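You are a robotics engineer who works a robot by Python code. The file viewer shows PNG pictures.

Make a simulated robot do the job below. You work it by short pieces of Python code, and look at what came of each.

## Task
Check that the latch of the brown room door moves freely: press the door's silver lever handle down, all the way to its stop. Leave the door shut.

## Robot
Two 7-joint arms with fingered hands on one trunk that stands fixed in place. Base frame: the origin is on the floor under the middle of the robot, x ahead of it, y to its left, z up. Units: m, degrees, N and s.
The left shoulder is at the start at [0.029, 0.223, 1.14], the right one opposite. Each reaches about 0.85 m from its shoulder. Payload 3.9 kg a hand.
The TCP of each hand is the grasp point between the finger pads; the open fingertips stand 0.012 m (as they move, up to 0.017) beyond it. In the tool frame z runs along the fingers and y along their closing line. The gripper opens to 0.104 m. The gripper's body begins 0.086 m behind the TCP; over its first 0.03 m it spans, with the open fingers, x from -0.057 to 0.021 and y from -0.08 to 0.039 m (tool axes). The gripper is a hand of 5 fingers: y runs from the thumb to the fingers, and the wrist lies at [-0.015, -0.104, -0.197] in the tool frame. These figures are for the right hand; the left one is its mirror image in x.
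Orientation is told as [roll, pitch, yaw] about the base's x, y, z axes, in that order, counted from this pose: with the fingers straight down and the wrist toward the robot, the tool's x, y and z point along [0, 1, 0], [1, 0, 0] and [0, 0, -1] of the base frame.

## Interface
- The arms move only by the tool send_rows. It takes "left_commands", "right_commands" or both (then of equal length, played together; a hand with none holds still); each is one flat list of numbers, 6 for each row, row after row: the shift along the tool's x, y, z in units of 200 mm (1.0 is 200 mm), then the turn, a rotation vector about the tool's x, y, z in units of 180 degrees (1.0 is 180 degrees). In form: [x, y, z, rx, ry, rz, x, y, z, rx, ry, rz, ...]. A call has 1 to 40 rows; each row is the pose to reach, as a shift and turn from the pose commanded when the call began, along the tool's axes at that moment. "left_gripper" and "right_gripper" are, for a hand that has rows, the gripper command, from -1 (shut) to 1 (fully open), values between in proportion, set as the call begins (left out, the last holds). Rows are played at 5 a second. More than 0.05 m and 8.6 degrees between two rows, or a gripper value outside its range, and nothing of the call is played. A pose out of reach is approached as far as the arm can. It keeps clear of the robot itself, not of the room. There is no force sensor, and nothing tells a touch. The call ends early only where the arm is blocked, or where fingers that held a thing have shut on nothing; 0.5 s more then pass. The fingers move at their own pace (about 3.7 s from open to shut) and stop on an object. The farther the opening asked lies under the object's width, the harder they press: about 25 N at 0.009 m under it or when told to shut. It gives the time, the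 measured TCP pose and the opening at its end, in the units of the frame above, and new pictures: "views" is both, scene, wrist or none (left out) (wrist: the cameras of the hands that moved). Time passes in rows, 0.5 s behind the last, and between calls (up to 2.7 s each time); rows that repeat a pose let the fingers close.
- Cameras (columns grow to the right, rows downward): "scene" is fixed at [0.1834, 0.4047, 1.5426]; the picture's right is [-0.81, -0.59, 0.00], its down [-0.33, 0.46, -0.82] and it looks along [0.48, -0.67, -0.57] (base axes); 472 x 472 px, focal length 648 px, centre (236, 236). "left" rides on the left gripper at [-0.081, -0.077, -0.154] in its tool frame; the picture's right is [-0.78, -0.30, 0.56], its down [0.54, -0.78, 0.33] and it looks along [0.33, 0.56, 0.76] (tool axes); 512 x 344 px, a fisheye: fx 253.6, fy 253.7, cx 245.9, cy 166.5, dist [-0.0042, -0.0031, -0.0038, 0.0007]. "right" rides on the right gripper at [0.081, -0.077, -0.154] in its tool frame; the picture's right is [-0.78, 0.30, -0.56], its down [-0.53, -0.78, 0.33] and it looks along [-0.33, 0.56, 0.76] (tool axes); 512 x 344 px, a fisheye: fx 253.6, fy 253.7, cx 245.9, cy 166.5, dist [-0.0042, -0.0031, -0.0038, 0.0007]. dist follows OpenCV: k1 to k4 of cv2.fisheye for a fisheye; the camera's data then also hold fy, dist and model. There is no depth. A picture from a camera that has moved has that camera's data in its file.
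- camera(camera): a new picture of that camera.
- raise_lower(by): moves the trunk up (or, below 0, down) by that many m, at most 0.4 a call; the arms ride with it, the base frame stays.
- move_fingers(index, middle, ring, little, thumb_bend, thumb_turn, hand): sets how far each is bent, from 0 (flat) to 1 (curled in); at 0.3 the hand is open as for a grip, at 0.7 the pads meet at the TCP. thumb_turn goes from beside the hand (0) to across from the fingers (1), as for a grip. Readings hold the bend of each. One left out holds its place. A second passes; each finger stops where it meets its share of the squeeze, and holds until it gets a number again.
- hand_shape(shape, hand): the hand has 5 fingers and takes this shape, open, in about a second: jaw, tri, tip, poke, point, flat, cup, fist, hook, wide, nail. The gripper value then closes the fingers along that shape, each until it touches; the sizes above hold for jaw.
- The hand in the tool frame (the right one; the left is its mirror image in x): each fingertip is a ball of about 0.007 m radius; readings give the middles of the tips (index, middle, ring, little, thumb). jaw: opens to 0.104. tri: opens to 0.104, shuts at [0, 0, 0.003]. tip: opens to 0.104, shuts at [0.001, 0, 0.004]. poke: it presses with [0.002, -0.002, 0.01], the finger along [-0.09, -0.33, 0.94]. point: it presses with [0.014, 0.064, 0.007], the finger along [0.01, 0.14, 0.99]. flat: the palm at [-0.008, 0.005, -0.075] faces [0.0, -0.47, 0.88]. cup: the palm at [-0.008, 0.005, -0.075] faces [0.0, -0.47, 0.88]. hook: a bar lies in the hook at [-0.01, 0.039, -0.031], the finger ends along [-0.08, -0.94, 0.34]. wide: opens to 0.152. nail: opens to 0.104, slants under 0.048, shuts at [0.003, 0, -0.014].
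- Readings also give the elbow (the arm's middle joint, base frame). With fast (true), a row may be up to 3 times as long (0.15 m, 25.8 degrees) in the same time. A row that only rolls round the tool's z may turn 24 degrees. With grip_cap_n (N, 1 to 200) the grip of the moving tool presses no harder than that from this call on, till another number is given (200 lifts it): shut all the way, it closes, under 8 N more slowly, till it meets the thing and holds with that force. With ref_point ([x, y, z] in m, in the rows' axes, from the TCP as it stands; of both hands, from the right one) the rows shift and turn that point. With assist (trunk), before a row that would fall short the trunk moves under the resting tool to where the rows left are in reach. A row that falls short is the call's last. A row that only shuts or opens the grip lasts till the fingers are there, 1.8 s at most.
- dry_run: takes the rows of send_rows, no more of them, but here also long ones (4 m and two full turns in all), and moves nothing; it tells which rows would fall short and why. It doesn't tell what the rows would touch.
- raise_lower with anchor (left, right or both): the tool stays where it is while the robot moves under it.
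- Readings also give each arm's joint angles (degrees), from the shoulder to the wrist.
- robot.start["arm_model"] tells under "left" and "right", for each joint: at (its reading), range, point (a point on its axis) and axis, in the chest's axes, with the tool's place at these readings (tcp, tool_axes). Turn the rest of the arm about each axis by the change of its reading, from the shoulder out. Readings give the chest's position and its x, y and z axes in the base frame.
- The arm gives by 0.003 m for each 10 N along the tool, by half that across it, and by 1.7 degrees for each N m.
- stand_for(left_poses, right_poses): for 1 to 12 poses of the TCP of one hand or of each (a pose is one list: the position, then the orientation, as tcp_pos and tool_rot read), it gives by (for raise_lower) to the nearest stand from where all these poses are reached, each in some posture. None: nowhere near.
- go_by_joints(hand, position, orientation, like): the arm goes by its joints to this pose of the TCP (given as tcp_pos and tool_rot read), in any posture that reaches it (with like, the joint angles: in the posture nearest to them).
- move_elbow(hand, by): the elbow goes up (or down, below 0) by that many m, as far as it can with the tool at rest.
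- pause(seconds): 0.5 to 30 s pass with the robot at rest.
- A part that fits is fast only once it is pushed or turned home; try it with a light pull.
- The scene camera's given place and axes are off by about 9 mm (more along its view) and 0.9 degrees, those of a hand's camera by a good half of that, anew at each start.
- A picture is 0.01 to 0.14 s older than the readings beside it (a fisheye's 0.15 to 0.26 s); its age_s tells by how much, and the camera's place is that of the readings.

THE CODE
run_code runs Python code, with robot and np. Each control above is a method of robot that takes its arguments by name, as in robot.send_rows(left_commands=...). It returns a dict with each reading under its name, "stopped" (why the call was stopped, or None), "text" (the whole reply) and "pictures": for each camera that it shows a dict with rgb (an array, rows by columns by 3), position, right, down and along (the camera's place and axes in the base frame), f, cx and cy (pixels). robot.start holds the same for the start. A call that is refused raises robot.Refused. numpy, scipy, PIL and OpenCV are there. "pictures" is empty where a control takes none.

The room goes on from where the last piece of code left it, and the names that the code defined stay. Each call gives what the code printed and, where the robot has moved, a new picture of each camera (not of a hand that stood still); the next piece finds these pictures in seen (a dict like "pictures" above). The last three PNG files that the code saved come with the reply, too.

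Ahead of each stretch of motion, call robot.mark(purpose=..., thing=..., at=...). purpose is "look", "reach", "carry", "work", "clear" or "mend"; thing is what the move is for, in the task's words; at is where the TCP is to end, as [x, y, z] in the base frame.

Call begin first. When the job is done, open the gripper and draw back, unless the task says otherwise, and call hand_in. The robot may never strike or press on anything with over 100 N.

Request:
begin()

```text
The code runs in /workdir/runs/start0.
t: 0.0
left_tcp_pos: [0.5706, 0.2137, 1.1543]
left_tool_rot: [0.0, 0.0, 0.0]
left_finger_gap: 0.1038
left_shape: jaw
left_bend: [0.3, 0.3, 0.3, 0.3, 0.3, 0.97]
left_fingertips: [[-0.0061, 0.0582, 0.0029], [0.0109, 0.0591, 0.0038], [0.0281, 0.0603, -0.0003], [0.0432, 0.0578, -0.0198], [-0.0003, -0.0594, 0.0023]]
left_joint angles: [94.9, 34.8, -50.3, 86.8, 59.3, -103.4, 38.1]
left_elbow: [0.3071, 0.3967, 1.1582]
right_tcp_pos: [0.4169, -0.1273, 1.1897]
right_tool_rot: [0.1, 0.2, -0.1]
right_finger_gap: 0.1033
right_shape: jaw
right_bend: [0.3, 0.3, 0.3, 0.3, 0.3, 0.97]
right_fingertips: [[0.0059, 0.0569, 0.0025], [-0.0113, 0.0594, 0.0035], [-0.0281, 0.0591, -0.0001], [-0.0432, 0.0569, -0.0189], [-0.0002, -0.0587, 0.0022]]
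right_joint angles: [137.5, 40.9, -92.9, 112.3, -84.8, 89.5, -108.8]
right_elbow: [0.2129, -0.4259, 1.3195]
trunk travel left (down, up): [-0.257, 0.134]
chest position: [-0.0091, 0.0009, 1.142]
chest axes: [[0.9977, -0.0002, -0.0677], [0.0002, 1.0, -0.0001], [0.0677, 0.0001, 0.9977]]
at 0 s; pictures: scene, right, left
```

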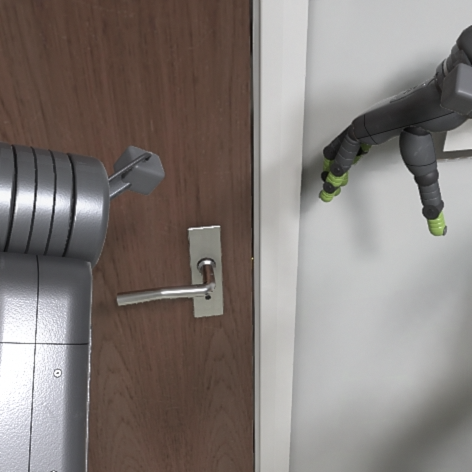

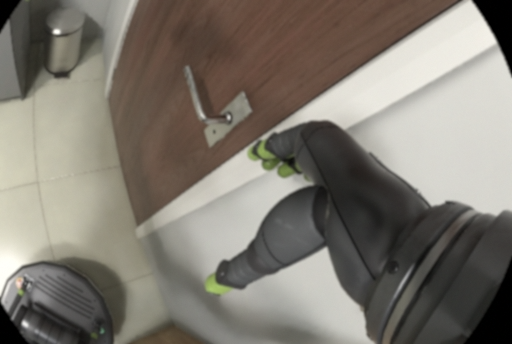

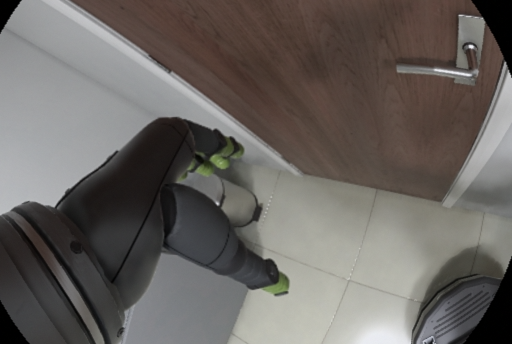

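```python
import numpy as np, cv2
from PIL import Image
S=robot.start
print(S.keys())
for k,p in S['pictures'].items():
    print(k,{a:(b if a!='rgb' else b.shape) for a,b in p.items()})
print(S['arm_model'])
def crop(p,box,sc,name):
    im=Image.fromarray(p['rgb']).crop(box)
    im=im.resize((im.width*sc,im.height*sc),Image.BICUBIC); im.save(name)
P=S['pictures']
crop(P['scene'],(100,210,260,330),6,'a.png')
crop(P['right'],(170,50,270,160),9,'b.png')
crop(P['left'],(385,0,505,100),8,'c.png')
```

```text
dict_keys(['stopped', 'text', 't', 'left_tcp_pos', 'left_tool_rot', 'left_finger_gap', 'left_shape', 'left_bend', 'left_fingertips', 'left_joint angles', 'left_elbow', 'right_tcp_pos', 'right_tool_rot', 'right_finger_gap', 'right_shape', 'right_bend', 'right_fingertips', 'right_joint angles', 'right_elbow', 'trunk travel left (down, up)', 'chest position', 'chest axes', 'pictures', 'arm_model'])
scene {'position': array([0.1834, 0.4047, 1.5426]), 'right': array([-0.8091, -0.5877,  0.    ]), 'down': array([-0.3336,  0.4592, -0.8233]), 'along': array([ 0.4839, -0.6661, -0.5676]), 'f': 648.4, 'cx': 236.0, 'cy': 236.0, 'age_s': 0.13, 'rgb': (472, 472, 3)}
right {'position': array([ 0.3412, -0.0464,  1.3451]), 'right': array([ 0.2963, -0.7764,  0.5562]), 'down': array([-0.7773, -0.5345, -0.3318]), 'along': array([ 0.5549, -0.334 , -0.7619]), 'f': 253.6, 'cx': 245.9, 'cy': 166.5, 'fy': 253.7, 'dist': array([-0.0042, -0.0031, -0.0038,  0.0007]), 'model': 'fisheye', 'age_s': 0.232, 'rgb': (344, 512, 3)}
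left {'position': array([0.4945, 0.1308, 1.3082]), 'right': array([-0.2978, -0.7763, -0.5557]), 'down': array([-0.7762,  0.5357, -0.3324]), 'along': array([ 0.5557,  0.3324, -0.762 ]), 'f': 253.6, 'cx': 245.9, 'cy': 166.5, 'fy': 253.7, 'dist': array([-0.0042, -0.0031, -0.0038,  0.0007]), 'model': 'fisheye', 'age_s': 0.226, 'rgb': (344, 512, 3)}
{'left': {'at': [94.85, 34.78, -50.31, 86.83, 59.35, -103.4, 38.05], 'range': [[-66.0, 170.0], [-23.0, 147.0], [-147.0, 147.0], [2.0, 144.0], [-164.0, 164.0], [-115.0, 115.0], [-172.0, 172.0]], 'point': [[0.0382, 0.1534, 0.0006], [0.0382, 0.2229, 0.0006], [0.1187, 0.2789, 0.0075], [0.314, 0.3971, 0.0372], [0.3712, 0.3512, 0.1034], [0.459, 0.2279, 0.2426], [0.495, 0.2279, 0.201]], 'axis': [[0.0, -1.0, -0.0001], [-0.0861, -0.0001, 0.9963], [-0.8183, -0.5704, -0.0708], [0.4291, -0.5244, -0.7354], [-0.4271, 0.5996, -0.6768], [-0.4659, -0.7874, -0.4036], [-0.6548, 0.0001, 0.7558]], 'slides': [False, False, False, False, False, False, False], 'tcp': [0.5767, 0.2129, 0.0529], 'tool_axes': [[0.0001, 1.0, 0.0], [0.9977, -0.0001, 0.0681], [0.0681, 0.0, -0.9977]]}, 'right': {'at': [137.5, 40.92, -92.91, 112.3, -84.78, 89.45, -108.76], 'range': [[-66.0, 170.0], [-23.0, 147.0], [-147.0, 147.0], [2.0, 144.0], [-164.0, 164.0], [-115.0, 115.0], [-172.0, 172.0]], 'point': [[0.0382, -0.1537, 0.0005], [0.0382, -0.2232, 0.0005], [0.0883, -0.2876, 0.0553], [0.2148, -0.4227, 0.1922], [0.252, -0.3375, 0.2256], [0.3033, -0.1428, 0.2675], [0.3393, -0.1428, 0.2259]], 'axis': [[0.0, -1.0, -0.0001], [0.7383, 0.0001, -0.6745], [0.5097, -0.6551, 0.5577], [-0.7149, 0.0382, 0.6982], [0.2495, 0.9467, 0.2036], [-0.7155, 0.3219, -0.62], [0.6549, 0.0, -0.7558]], 'slides': [False, False, False, False, False, False, False], 'tcp': [0.421, -0.1278, 0.0778], 'tool_axes':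 [[0.0003, 1.0, 0.0002], [0.9977, -0.0003, 0.0682], [0.0682, 0.0002, -0.9977]]}}
at 0 s; pictures: a.png, b.png, c.png
```

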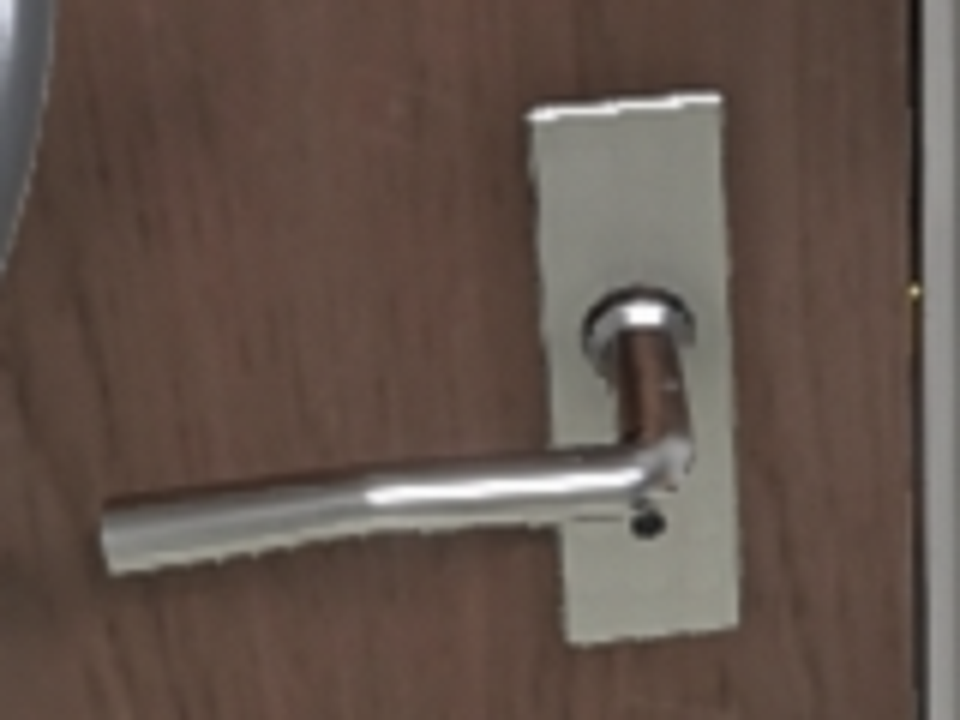

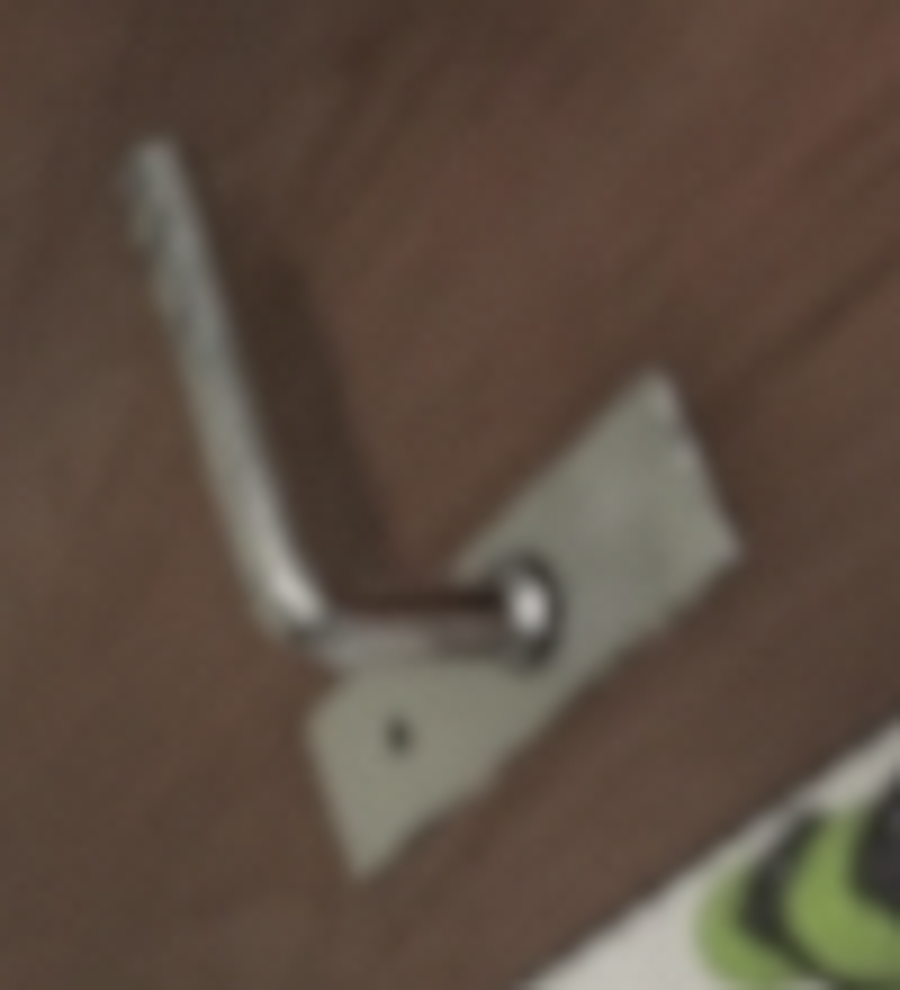

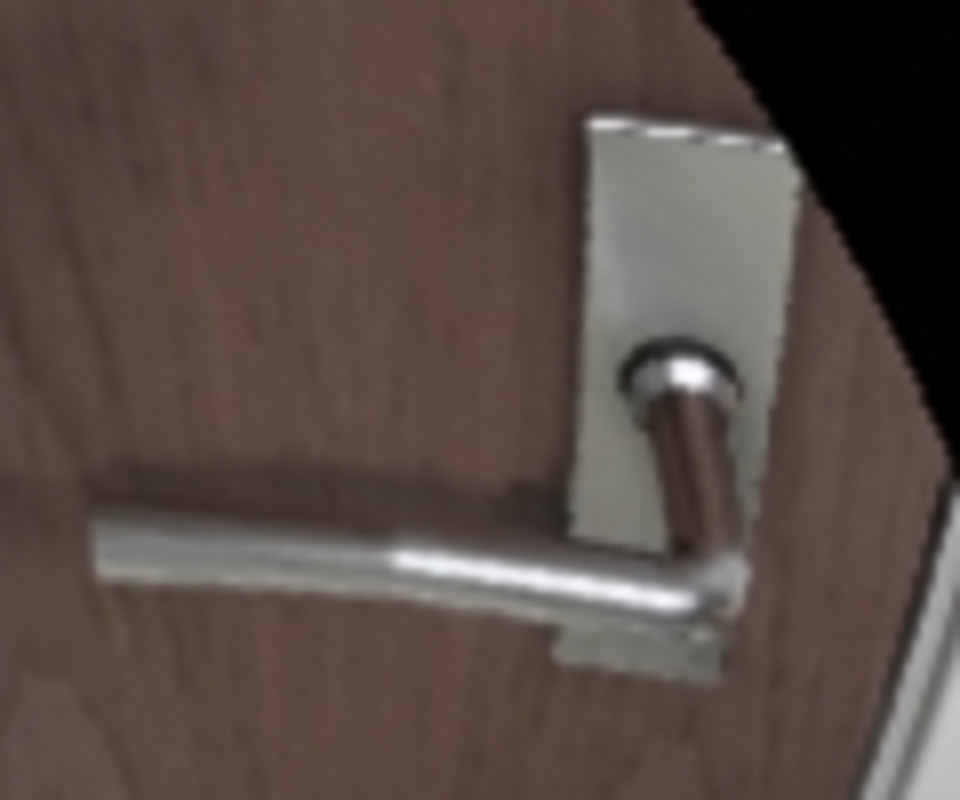

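```python
np.set_printoptions(precision=4,suppress=True,linewidth=160)
def Rc(p): return np.stack([p['right'],p['down'],p['along']],1)
def ray(p,uv):
    if 'dist' in p:
        x=(uv[0]-p['cx'])/p['f']; y=(uv[1]-p['cy'])/p['fy']; td=np.hypot(x,y); t=td;k=p['dist']
        for _ in range(20): t=td/(1+k[0]*t**2+k[1]*t**4+k[2]*t**6+k[3]*t**8)
        d=np.array([np.sin(t)*x/td,np.sin(t)*y/td,np.cos(t)])
    else:
        d=np.array([(uv[0]-p['cx'])/p['f'],(uv[1]-p['cy'])/p['f'],1])
    d=Rc(p)@d; return np.array(p['position']),d/np.linalg.norm(d)
def proj(p,X):
    c=Rc(p).T@(np.array(X)-p['position'])
    if 'dist' in p:
        r=np.hypot(c[0],c[1]);t=np.arctan2(r,c[2]);k=p['dist'];td=t*(1+k[0]*t**2+k[1]*t**4+k[2]*t**6+k[3]*t**8)
        return np.array([p['cx']+p['f']*td*c[0]/r,p['cy']+p['fy']*td*c[1]/r])
    return np.array([p['cx']+p['f']*c[0]/c[2],p['cy']+p['f']*c[1]/c[2]])
def tri(rs):
    A=sum(np.eye(3)-np.outer(d,d) for o,d in rs);b=sum((np.eye(3)-np.outer(d,d))@o for o,d in rs)
    X=np.linalg.solve(A,b);return X,np.array([np.linalg.norm(np.cross(X-o,d)) for o,d in rs])
cs=lambda u,v:(100+u/6-.5,210+v/6-.5); cr=lambda u,v:(170+u/9-.5,50+v/9-.5); cl=lambda u,v:(385+u/8-.5,v/8-.5)
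obs={'TL':dict(scene=cs(529,118),right=cr(652,370),left=cl(588,124)),
'TR':dict(scene=cs(722,100),right=cr(742,555),left=cl(805,150)),
'BL':dict(scene=cs(568,646),right=cr(305,722),left=cl(553,660)),
'BR':dict(scene=cs(739,626),right=cr(360,885),left=cl(720,684)),
'key':dict(scene=cs(648,523),right=cr(398,737)),
'rose':dict(scene=cs(639,335),right=cr(522,612),left=cl(680,390)),
'elbow':dict(scene=cs(662,474),right=cr(305,640),left=cl(715,595)),
'tip':dict(scene=cs(106,538),right=cr(143,150),left=cl(95,543))}
X={}
for n,o in obs.items():
    X[n],e=tri([ray(P[c],uv) for c,uv in o.items()]);print(n,X[n],e)
    if 'left' in o: print('    LR',*tri([ray(P[c],o[c]) for c in('left','right')]))
def onz(p,uv,z=0):
    o,d=ray(p,uv);return o+d*(z-o[2])/d[2]
print(onz(P['left'],(305,175)),onz(P['left'],(443,202)),onz(P['right'],(108,97)),onz(P['right'],(137,228)))
for k,n in(('left','a'),('right','b'),('scene','c')): crop(P[k],(0,0,P[k]['rgb'].shape[1],P[k]['rgb'].shape[0]),3 if k!='scene' else 2,n+'.png')
```

```text
TL [ 0.652  -0.1106  1.0811] [0.0149 0.0025 0.0131]
    LR [ 0.6663 -0.1116  1.0751] [0.0041 0.0041]
TR [ 0.6259 -0.1415  1.08  ] [0.0167 0.0045 0.0129]
    LR [ 0.6387 -0.1417  1.076 ] [0.0033 0.0033]
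BL [ 0.654  -0.1132  0.9316] [0.0183 0.0053 0.014 ]
    LR [ 0.6666 -0.1123  0.9273] [0.0046 0.0046]
BR [ 0.6274 -0.1441  0.9285] [0.0185 0.0063 0.0137]
    LR [ 0.6383 -0.1422  0.9263] [0.0048 0.0048]
key [ 0.6172 -0.1181  0.9842] [0.0086 0.0086]
rose [ 0.6381 -0.1251  1.0217] [0.0172 0.0045 0.0134]
    LR [ 0.6513 -0.1251  1.0166] [0.0039 0.0039]
elbow [ 0.6055 -0.0931  1.0181] [0.0161 0.0049 0.0133]
    LR [ 0.616  -0.0914  1.0152] [0.0053 0.0053]
tip [ 0.682  -0.0078  1.0224] [0.0138 0.0016 0.0124]
    LR [ 0.6968 -0.007   1.0153] [0.0041 0.0041]
[1.157  0.3711 0.    ] [ 0.6066 -0.1992  0.    ] [1.1637 0.3806 0.    ] [ 0.5961 -0.1815  0.    ]
at 0 s; pictures: a.png, b.png, c.png
```

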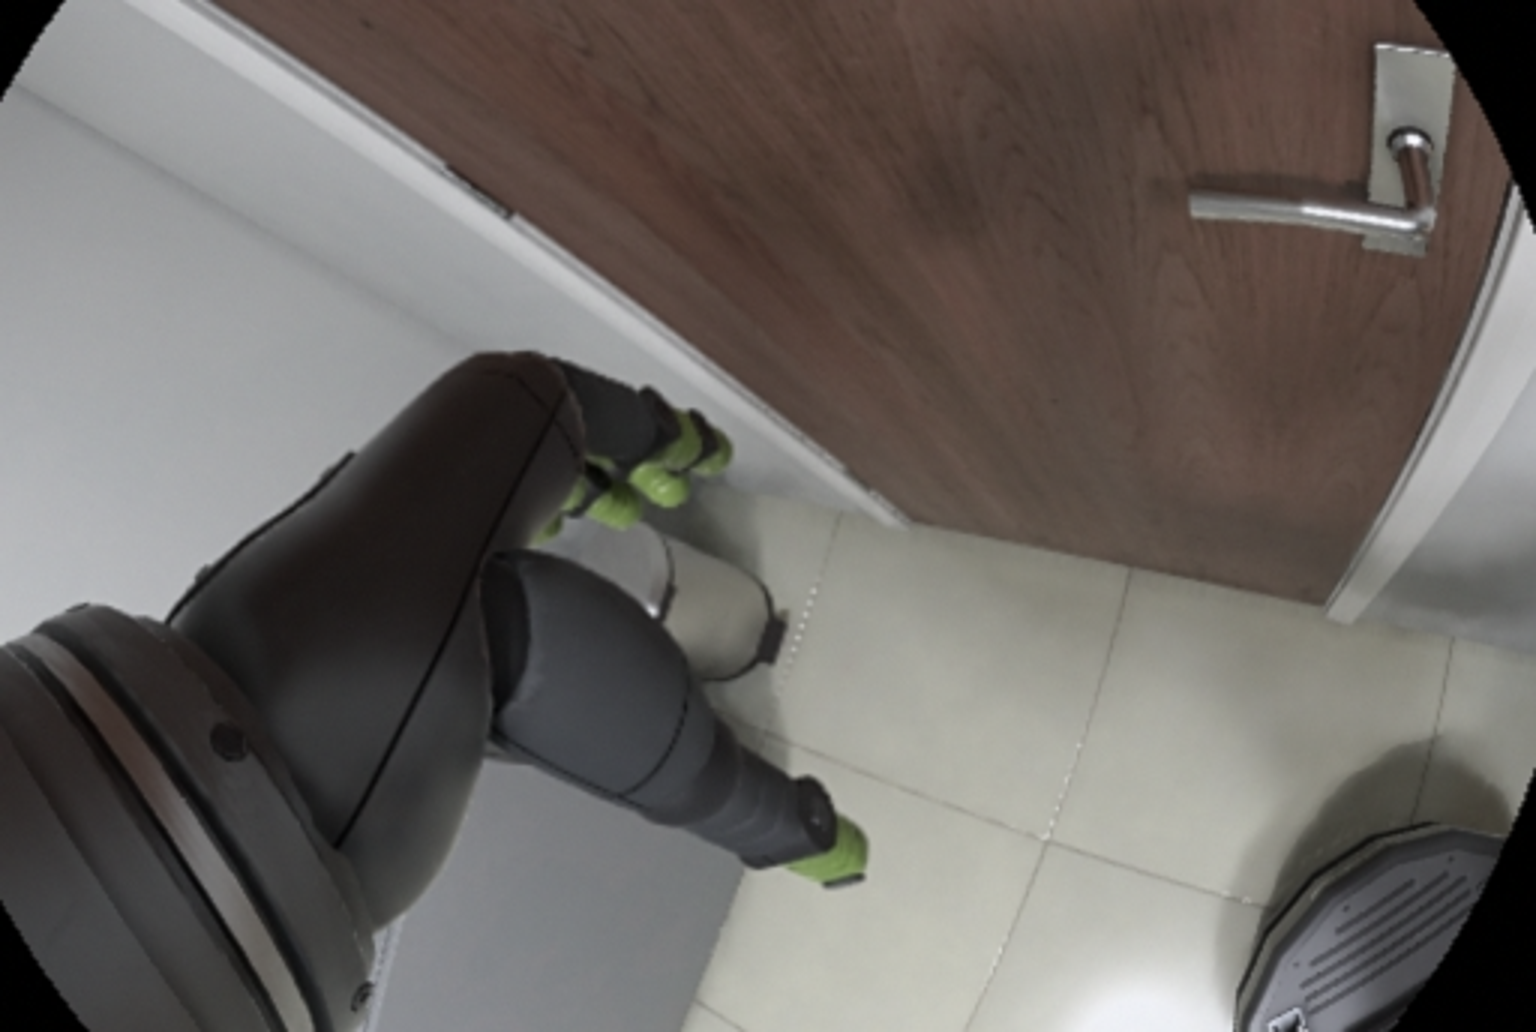

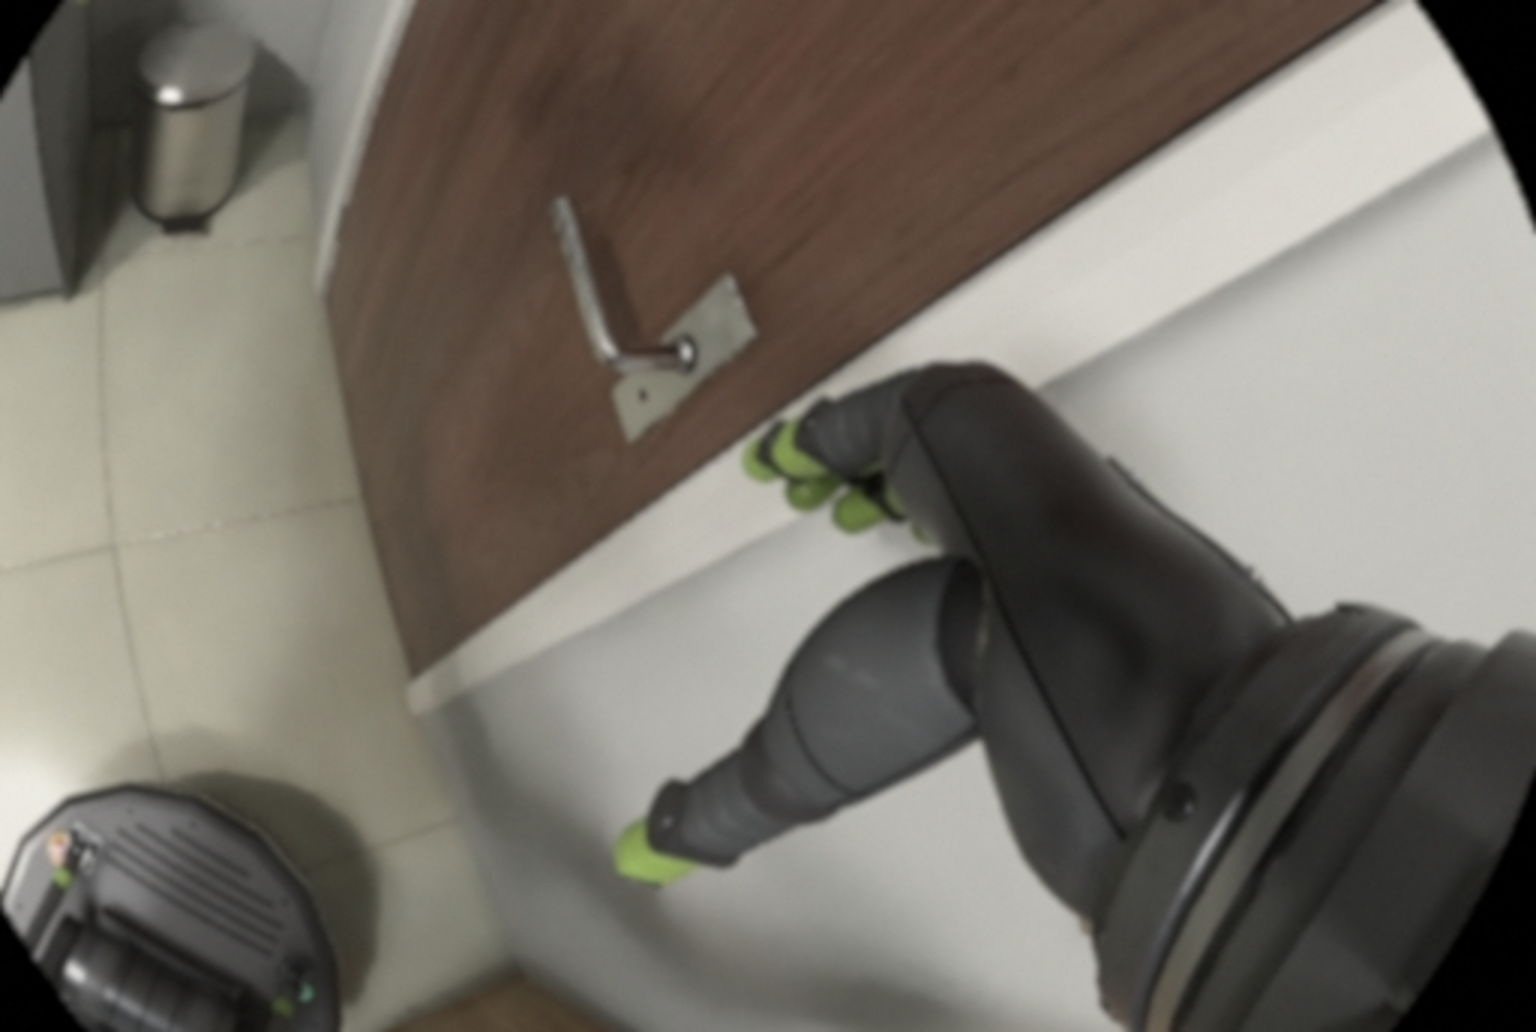

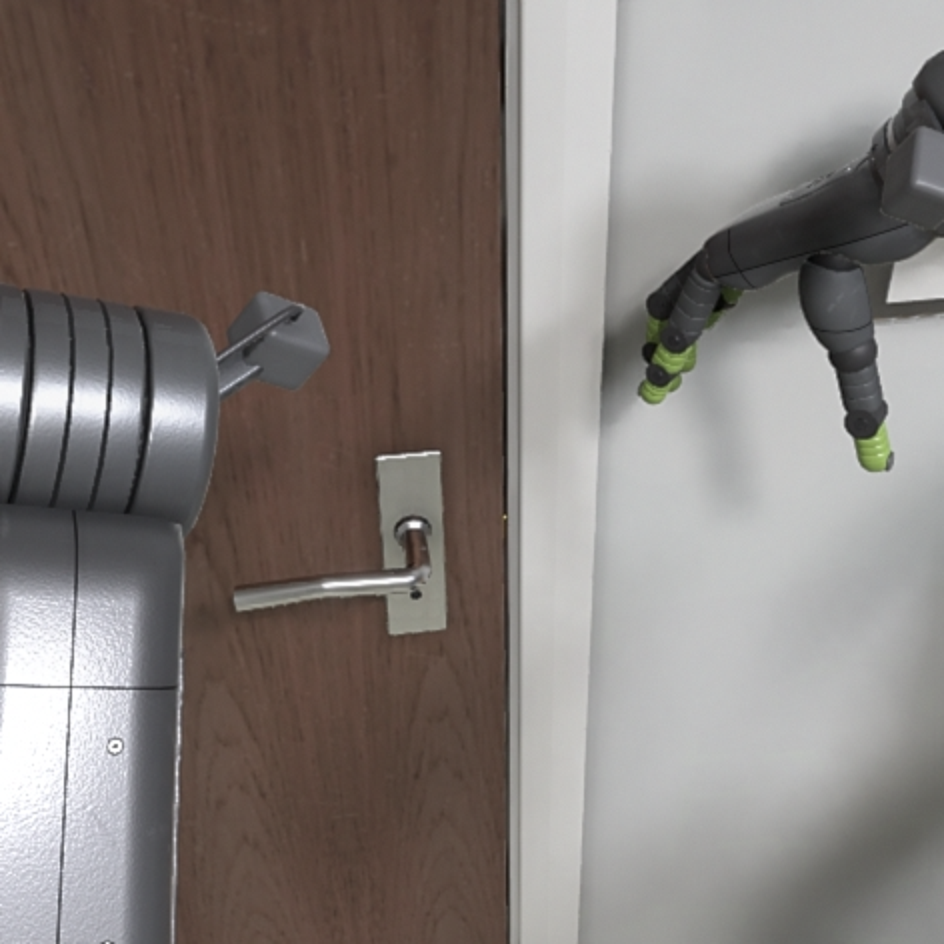

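```python
from scipy.spatial.transform import Rotation as Rot
from scipy.optimize import least_squares
R0=np.array([[0,1,0],[1,0,0],[0,0,-1.]]).T
def Rtool(rpy): return Rot.from_euler('xyz',rpy,degrees=True).as_matrix()@R0
def rpy_of(R): return Rot.from_matrix(R@R0.T).as_euler('xyz',degrees=True)
def tips(r,h): return np.array(r[h+'_tcp_pos'])+np.array(r[h+'_fingertips'])@Rtool(r[h+'_tool_rot']).T
def mark(p,box,sc,name,pts):
    im=Image.fromarray(p['rgb']).crop(box); a=np.array(im.resize((im.width*sc,im.height*sc),Image.BICUBIC))
    for Xp in pts:
        uv=(proj(p,Xp)+.5-np.array(box[:2]))*sc
        cv2.circle(a,(int(uv[0]),int(uv[1])),4,(255,0,0),-1)
    Image.fromarray(a).save(name)
mark(P['scene'],(300,120,470,250),6,'a.png',tips(S,'right'))
mark(P['right'],(190,120,330,310),6,'b.png',tips(S,'right'))
mark(P['left'],(170,120,310,310),6,'c.png',tips(S,'left'))
```

```text
at 0 s; pictures: a.png, b.png, c.png
```

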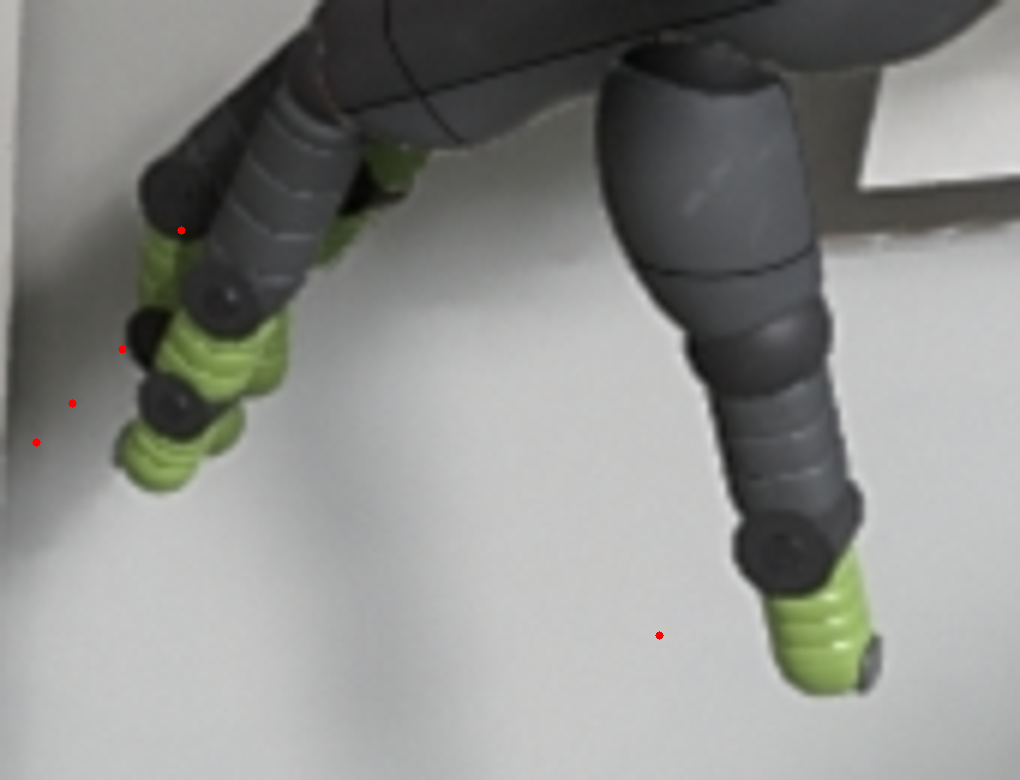

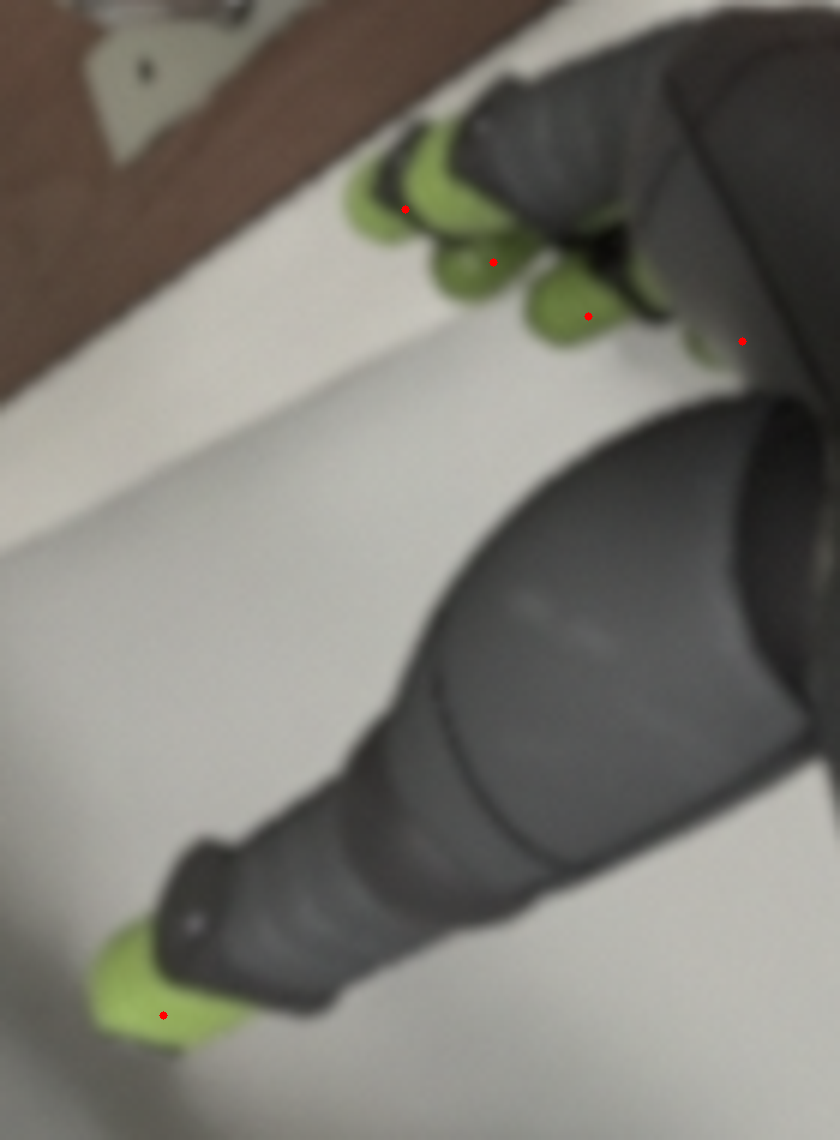

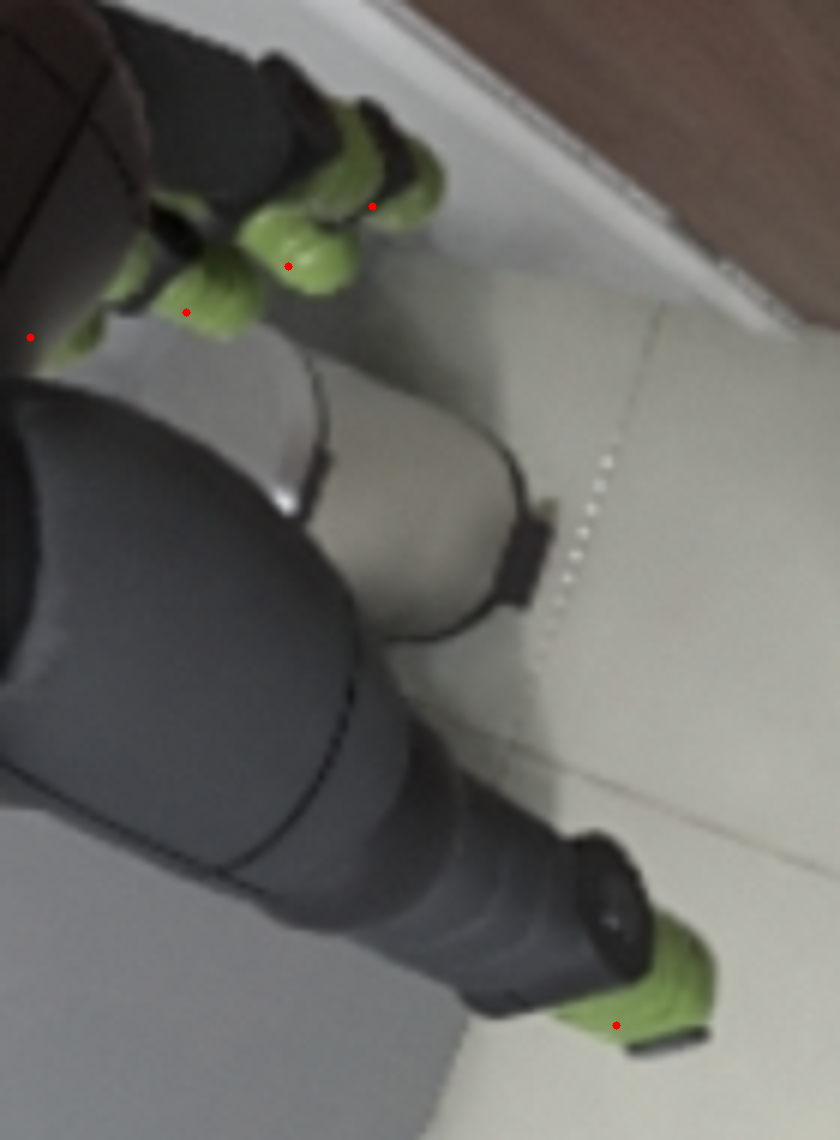

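```python
def adj(p,v):
    q=dict(p);R=Rc(p);R2=R@Rot.from_rotvec(v[3:]).as_matrix()
    q['position']=np.array(p['position'])+R@v[:3];q['right'],q['down'],q['along']=R2.T;return q
f6=lambda b,u,v,s=6:(b[0]+u/s-.5,b[1]+v/s-.5)
tR,tL=tips(S,'right'),tips(S,'left')
known=[('scene',P['scene'],tR[0],f6((300,120),158,452),1.5),('scene',P['scene'],tR[1],f6((300,120),205,418),1.5),('scene',P['scene'],tR[2],f6((300,120),252,360),1.5),('scene',P['scene'],tR[4],f6((300,120),823,648),1.5),
('right',P['right'],tR[0],f6((190,120),388,200),1.5),('right',P['right'],tR[1],f6((190,120),472,264),1.5),('right',P['right'],tR[2],f6((190,120),566,308),1.5),('right',P['right'],tR[4],f6((190,120),150,990),2.5),
('left',P['left'],tL[0],f6((170,120),402,187),1.5),('left',P['left'],tL[1],f6((170,120),318,256),1.5),('left',P['left'],tL[2],f6((170,120),224,299),1.5),('left',P['left'],tL[4],f6((170,120),655,985),2.5)]
f3=lambda u,v:(u/3-.5,v/3-.5)
floor=[dict(left=f3(1048,840),right=f3(114,546)),dict(left=f3(1130,568),right=f3(358,499)),dict(left=f3(1325,606),right=f3(413,677)),dict(left=f3(1350,624),right=f3(418,714)),dict(left=f3(912,524),right=f3(324,298))]
# door frame: u along the lever, n into the door
def model(g):
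    O=g[:3];a=g[3];u=np.array([np.cos(a),np.sin(a),0]);n=np.array([np.sin(a),-np.cos(a),0]);z=np.array([0,0,1.])
    w,ht,hb,hk,so,L,st,ez,tz,eu=g[4:14]
    return dict(TL=O+w*u+ht*z,TR=O-w*u+ht*z,BL=O+w*u-hb*z,BR=O-w*u-hb*z,key=O-hk*z,rose=O-.002*n,elbow=O-so*n+ez*z+eu*u,tip=O-st*n+L*u+tz*z),u,n
OBS=[(c,P[c],k,uv,.5 if k not in('elbow','rose') else 1.) for k,o in obs.items() for c,uv in o.items()]
cams=['scene','right','left']
def res(x):
    cv={c:x[6*i:6*i+6] for i,c in enumerate(cams)};g=x[18:32];F=x[32:].reshape(-1,2);r=[]
    for c in cams:
        s=1 if c=='scene' else .55
        r+=list(cv[c][:3]/(.009*s))+list(cv[c][3:]/np.radians(.9*s))
    M,u,n=model(g)
    for c,p,k,uv,s in OBS: r+=list((proj(adj(p,cv[c]),M[k])-uv)/s)
    for c,p,Xp,uv,s in known: r+=list((proj(adj(p,cv[c]),Xp)-uv)/s)
    for f,o in zip(F,floor):
        for c,uv in o.items(): r+=list((proj(adj(P[c],cv[c]),[*f,0])-uv)/1.)
    for i in(1,2,4): r.append((np.array([*F[i],0])-g[:3])@n/.012)
    r+=[g[11]/.001,g[12]/.003,g[13]/.002]
    return np.array(r)
x0=np.r_[np.zeros(18),.645,-.125,1.017,np.radians(45.5),.02,.06,.09,.05,.05,.117,.05,0,0,0,np.array([onz(P['left'],o['left'])[:2] for o in floor]).ravel()]
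def fit():
    global sol,G,CV,M,U,N
    sol=least_squares(res,x0);G=sol.x[18:32];CV={c:sol.x[6*i:6*i+6] for i,c in enumerate(cams)};M,U,N=model(G)
    sd=np.sqrt(np.diag(np.linalg.inv(sol.jac.T@sol.jac)))
    print('cost',sol.cost,len(sol.fun));print(G,np.degrees(G[3]));print(sd[18:32])
    for c in cams: print(c,CV[c][:3],np.degrees(CV[c][3:]))
    print(M)
fit();print(sol.fun.round(1))
```

```text
cost 14.608748508526416 114
[ 0.6536 -0.1281  1.0137  0.796   0.0208  0.0601  0.0909  0.0564  0.0519  0.1189  0.0522 -0.0001 -0.0004  0.0004] 45.60579720794988
[0.0027 0.0018 0.003  0.012  0.0003 0.0012 0.0014 0.0014 0.0016 0.0012 0.002  0.0009 0.0017 0.001 ]
scene [-0.0094 -0.0009  0.0076] [ 0.2281 -1.1021  0.3772]
right [ 0.0026  0.0012 -0.0035] [0.1537 0.0646 0.4537]
left [-0.0041  0.0029 -0.0012] [-0.0026 -0.0661  0.5916]
{'TL': array([ 0.6682, -0.1132,  1.0738]), 'TR': array([ 0.6391, -0.143 ,  1.0738]), 'BL': array([ 0.6682, -0.1132,  0.9228]), 'BR': array([ 0.6391, -0.143 ,  0.9228]), 'key': array([ 0.6536, -0.1281,  0.9573]), 'rose': array([ 0.6522, -0.1267,  1.0137]), 'elbow': array([ 0.6169, -0.0915,  1.0136]), 'tip': array([ 0.6995, -0.0066,  1.0133])}
[-1.  -0.1  0.8  0.3 -1.2  0.4  0.5  0.2 -0.7  0.3  0.1  0.9 -0.8  0.6 -0.2 -0.  -0.1  1.2  0.3 -0.1  0.5 -0.7 -0.2 -0.4 -0.3 -0.4 -1.6  0.4 -0.3  0.4 -0.4
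 -0.   0.2  0.5  0.1  0.3  0.4 -0.1  0.5 -0.2  0.   0.1 -0.   0.3  0.8  0.1 -0.1  0.1 -0.1  0.4  0.2 -0.   0.3  0.   0.7 -0.8  0.1  0.6 -0.1  0.1  0.  -0.1
  0.2 -0.1  1.2  0.4 -0.  -0.2  0.2  0.2 -1.4 -0.  -0.4  0.6  0.  -0.7  0.1  0.2 -0.1  0.5 -0.1  0.  -0.1 -0.8 -0.9 -0.3  0.4  0.7  0.2 -0.1 -0.2 -0.1  0.5
  0.6  0.3 -0.8 -1.  -0.2  0.1  1.   0.4 -0.8 -0.9  0.1  0.4 -0.1 -0.6 -0.3 -0.   0.2  0.6 -0.1 -0.1  0.2]
at 0 s; pictures: none, as the robot has not moved
```

```python
from scipy.spatial.transform import Slerp
Z=np.array([0,0,1.])
cmd=[np.array(S['left_tcp_pos']),Rtool(S['left_tool_rot'])]
def rows_of(poses):
    out=[]
    for p,R in poses:
        out+=list(cmd[1].T@(p-cmd[0])/.2)+list(Rot.from_matrix(cmd[1].T@R).as_rotvec()/np.pi)
    return [float(v) for v in out]
TIP=np.array([0.010,0.106,-0.02]); PITCH=-28
def pose(ang,h=0.,back=0.,r=0.083,roll=None):
    # middle fingertip: r along lever, 0.026 beyond the lever's axis, h above touching
    Rb=Rtool([0,PITCH,np.degrees(G[3])-90])
    tip=r*U+(-G[8]+0.026-back)*N+(0.0155+h)*Z
    Q=Rot.from_rotvec(-N*np.radians(ang)).as_matrix()
    Qr=Q if roll is None else Rot.from_rotvec(-N*np.radians(roll)).as_matrix()
    R=Qr@Rb
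    return G[:3]+Q@tip-R@TIP,R
for a in(0,20,45): p,R=pose(a);print(a,p,rpy_of(R),p+R@TIP,'wrist',p+R@np.array([.015,-.104,-.197]))
ps=[pose(0,.04,.03),pose(0),pose(20),pose(40),pose(55)]
print(robot.dry_run(left_commands=rows_of(ps))['text'])
am=S['arm_model']['left']
def fk(q,r=S):
    T=np.eye(4);pts=[]
    for i in range(7):
        ax=np.array(am['axis'][i]);pt=np.array(am['point'][i]);pts.append(T[:3,:3]@pt+T[:3,3])
        Ri=Rot.from_rotvec(ax*np.radians(q[i]-am['at'][i])).as_matrix();Ti=np.eye(4);Ti[:3,:3]=Ri;Ti[:3,3]=pt-Ri@pt;T=T@Ti
    C=np.array(r['chest axes']).T;c=np.array(r['chest position'])
    return c+C@(T[:3,:3]@am['tcp']+T[:3,3]),C@T[:3,:3]@np.array(am['tool_axes']).T,c+np.array(pts)@C.T
def ik(p,R,q0):
    def f(q):
        a,b,_=fk(q);return np.r_[(a-p)*1000,Rot.from_matrix(b@R.T).as_rotvec()*300,(q-q0)*.02]
    return least_squares(f,q0).x
def line(a,b,n,ease=True):
    sl=Slerp([0,1],Rot.from_matrix([a[1],b[1]]));o=[]
    for i in range(1,n+1):
        s=i/n; s=s*s*(3-2*s) if ease else s
        o.append((a[0]+(b[0]-a[0])*s,sl(s).as_matrix()))
    return o
q=np.array(am['at']);prev=tuple(cmd)
for t in ps:
    for p,R in line(prev,t,4,False):
        q=ik(p,R,q);print(q.round(0),fk(q)[2][3])
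    prev=t
```

```text
0 [0.6261 0.0011 0.9618] [  0.     -28.     -44.3942] [ 0.6932 -0.0507  1.0292] wrist [0.5049 0.1407 1.0869]
20 [ 0.6106 -0.0148  0.9399] [-22.4025 -26.1779 -34.0873] [ 0.6934 -0.0505  0.9999] wrist [0.5187 0.1548 1.0524]
45 [ 0.5854 -0.0405  0.9253] [-48.5572 -19.3882 -23.7892] [ 0.6839 -0.0602  0.966 ] wrist [0.523  0.1593 1.0032]
every row is in reach
left fingertips at the last pose, as now bent (base frame): [[0.623, -0.077, 0.944], [0.631, -0.071, 0.93], [0.639, -0.061, 0.919], [0.646, -0.038, 0.915], [0.521, -0.034, 0.908]]
[ 87.  35. -49.  94.  58. -91.  36.] [0.3048 0.4007 1.1189]
[ 79.  35. -49.  98.  56. -78.  31.] [0.3011 0.398  1.0816]
[ 72.  33. -50.  99.  55. -63.  22.] [0.297  0.3888 1.0464]
[ 66.  30. -52.  94.  57. -48.   9.] [0.2945 0.3721 1.0164]
[ 66.  29. -53.  93.  57. -47.   8.] [0.2959 0.3663 1.0125]
[ 65.  27. -54.  91.  56. -46.   8.] [0.2972 0.3604 1.0087]
[ 65.  26. -54.  89.  56. -45.   7.] [0.2985 0.3542 1.0052]
[ 65.  25. -55.  87.  55. -43.   6.] [0.2998 0.3478 1.0018]
[ 64.  25. -54.  86.  59. -43.   6.] [0.2977 0.3467 0.9968]
[ 62.  25. -53.  85.  63. -42.   6.] [0.2954 0.3452 0.9914]
[ 61.  24. -52.  83.  67. -41.   6.] [0.293  0.3433 0.9856]
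[ 60.  24. -51.  82.  70. -41.   6.] [0.2902 0.341  0.9793]
[ 59.  23. -50.  81.  74. -41.   6.] [0.2876 0.3383 0.9732]
[ 57.  22. -48.  80.  77. -41.   6.] [0.2847 0.3352 0.9668]
[ 56.  22. -47.  79.  80. -41.   6.] [0.2815 0.3317 0.96  ]
[ 54.  21. -46.  78.  84. -40.   6.] [0.2779 0.3278 0.9528]
[ 53.  20. -45.  78.  86. -40.   6.] [0.2754 0.3249 0.9479]
[ 52.  20. -44.  77.  88. -40.   6.] [0.2726 0.3218 0.9429]
[ 51.  19. -44.  77.  90. -40.   7.] [0.2697 0.3184 0.9377]
[ 50.  19. -43.  77.  92. -40.   7.] [0.2665 0.3149 0.9324]
at 0 s; pictures: scene
```

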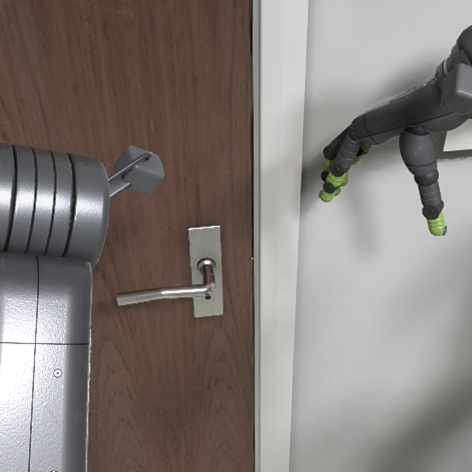

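```python
robot.mark(purpose="reach",thing="silver lever handle of the brown room door",at=[float(v) for v in pose(0,.03,.012)[0]])
r1=robot.hand_shape(shape="flat",hand="left");print(r1['text'])
```

```text
t: 0.9
left_tcp_pos: [0.5705, 0.2142, 1.154]
left_tool_rot: [0.0, 0.0, 0.0]
left_finger_gap: 0.0003
left_shape: flat
left_bend: [0.01, 0.01, 0.03, 0.04, 0.33, 0.12]
left_fingertips: [[-0.0105, 0.094, -0.0218], [0.0106, 0.1046, -0.0182], [0.0329, 0.0952, -0.0213], [0.053, 0.0726, -0.0316], [-0.049, 0.0501, -0.0444]]
left_joint angles: [94.8, 34.8, -50.3, 86.8, 59.4, -103.4, 38.0]
left_elbow: [0.3071, 0.3967, 1.1582]
right_tcp_pos: [0.4168, -0.1269, 1.1897]
right_tool_rot: [0.1, 0.2, -0.1]
right_finger_gap: 0.1033
right_shape: jaw
right_bend: [0.3, 0.3, 0.3, 0.3, 0.3, 0.97]
right_fingertips: [[0.0059, 0.0569, 0.0025], [-0.0113, 0.0594, 0.0035], [-0.0281, 0.0591, -0.0001], [-0.0432, 0.0569, -0.0189], [-0.0002, -0.0587, 0.0022]]
right_joint angles: [137.5, 40.8, -92.9, 112.3, -84.7, 89.5, -108.7]
right_elbow: [0.2174, -0.4235, 1.3194]
trunk travel left (down, up): [-0.257, 0.134]
chest position: [-0.009, 0.0008, 1.142]
chest axes: [[0.9977, 0.0, -0.0677], [0.0, 1.0, -0.0001], [0.0677, 0.0001, 0.9977]]
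at 1 s; pictures: scene, left
```

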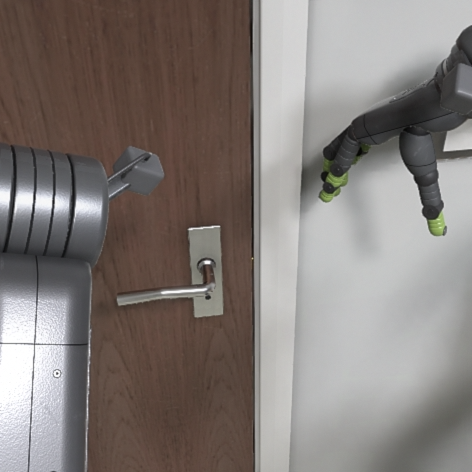

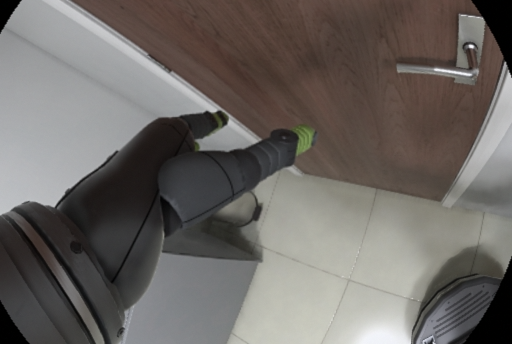

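```python
TIP=np.array([0.0106,0.1046,-0.0182]);PITCH=-24
def go(poses,**k):
    r=robot.send_rows(left_commands=rows_of(poses),**k)
    if r['stopped']: print('STOPPED',r['text'])
    else: cmd[0],cmd[1]=poses[-1]
    Rm=Rtool(r['left_tool_rot'])
    print('t',r['t'],'pos err (tool) mm',1000*cmd[1].T@(np.array(r['left_tcp_pos'])-cmd[0]),'rot err',np.degrees(Rot.from_matrix(cmd[1].T@Rm).as_rotvec()))
    print('bend',r['left_bend'],'joints',r['left_joint angles'],'right',r['right_tcp_pos'],r['right_elbow'])
    print('tips (u,n,z)\n',(tips(r,'left')-G[:3])@np.stack([U,N,Z],1))
    return r
pre=pose(0,.03,.012)
robot.mark(purpose="reach",thing="silver lever handle of the brown room door",at=[float(v) for v in pre[0]])
r2=go(line(tuple(cmd),pre,12))
P2={c:robot.camera(camera=c)['pictures'][c] for c in cams}
crop(P2['scene'],(60,190,260,390),5,'a.png');crop(P2['right'],(110,20,270,160),6,'b.png');crop(P2['left'],(130,0,400,200),4,'c.png')
```

```text
t 4.3 pos err (tool) mm [-0.1572  0.3677 -2.672 ] rot err [-0.0002  0.157   0.0967]
bend [0.01, 0.0, 0.0, 0.0, 0.7, 0.0] joints [69.7, 26.2, -52.9, 89.9, 58.5, -53.4, 8.0] right [0.4169, -0.1278, 1.1896] [0.2174, -0.4196, 1.3184]
tips (u,n,z)
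 [[ 0.0616 -0.0489  0.0465]
 [ 0.0834 -0.0374  0.05  ]
 [ 0.104  -0.0478  0.0502]
 [ 0.1263 -0.0716  0.0527]
 [ 0.0309 -0.0947  0.0547]]
at 4 s; pictures: scene, left, a.png, b.png, c.png
```

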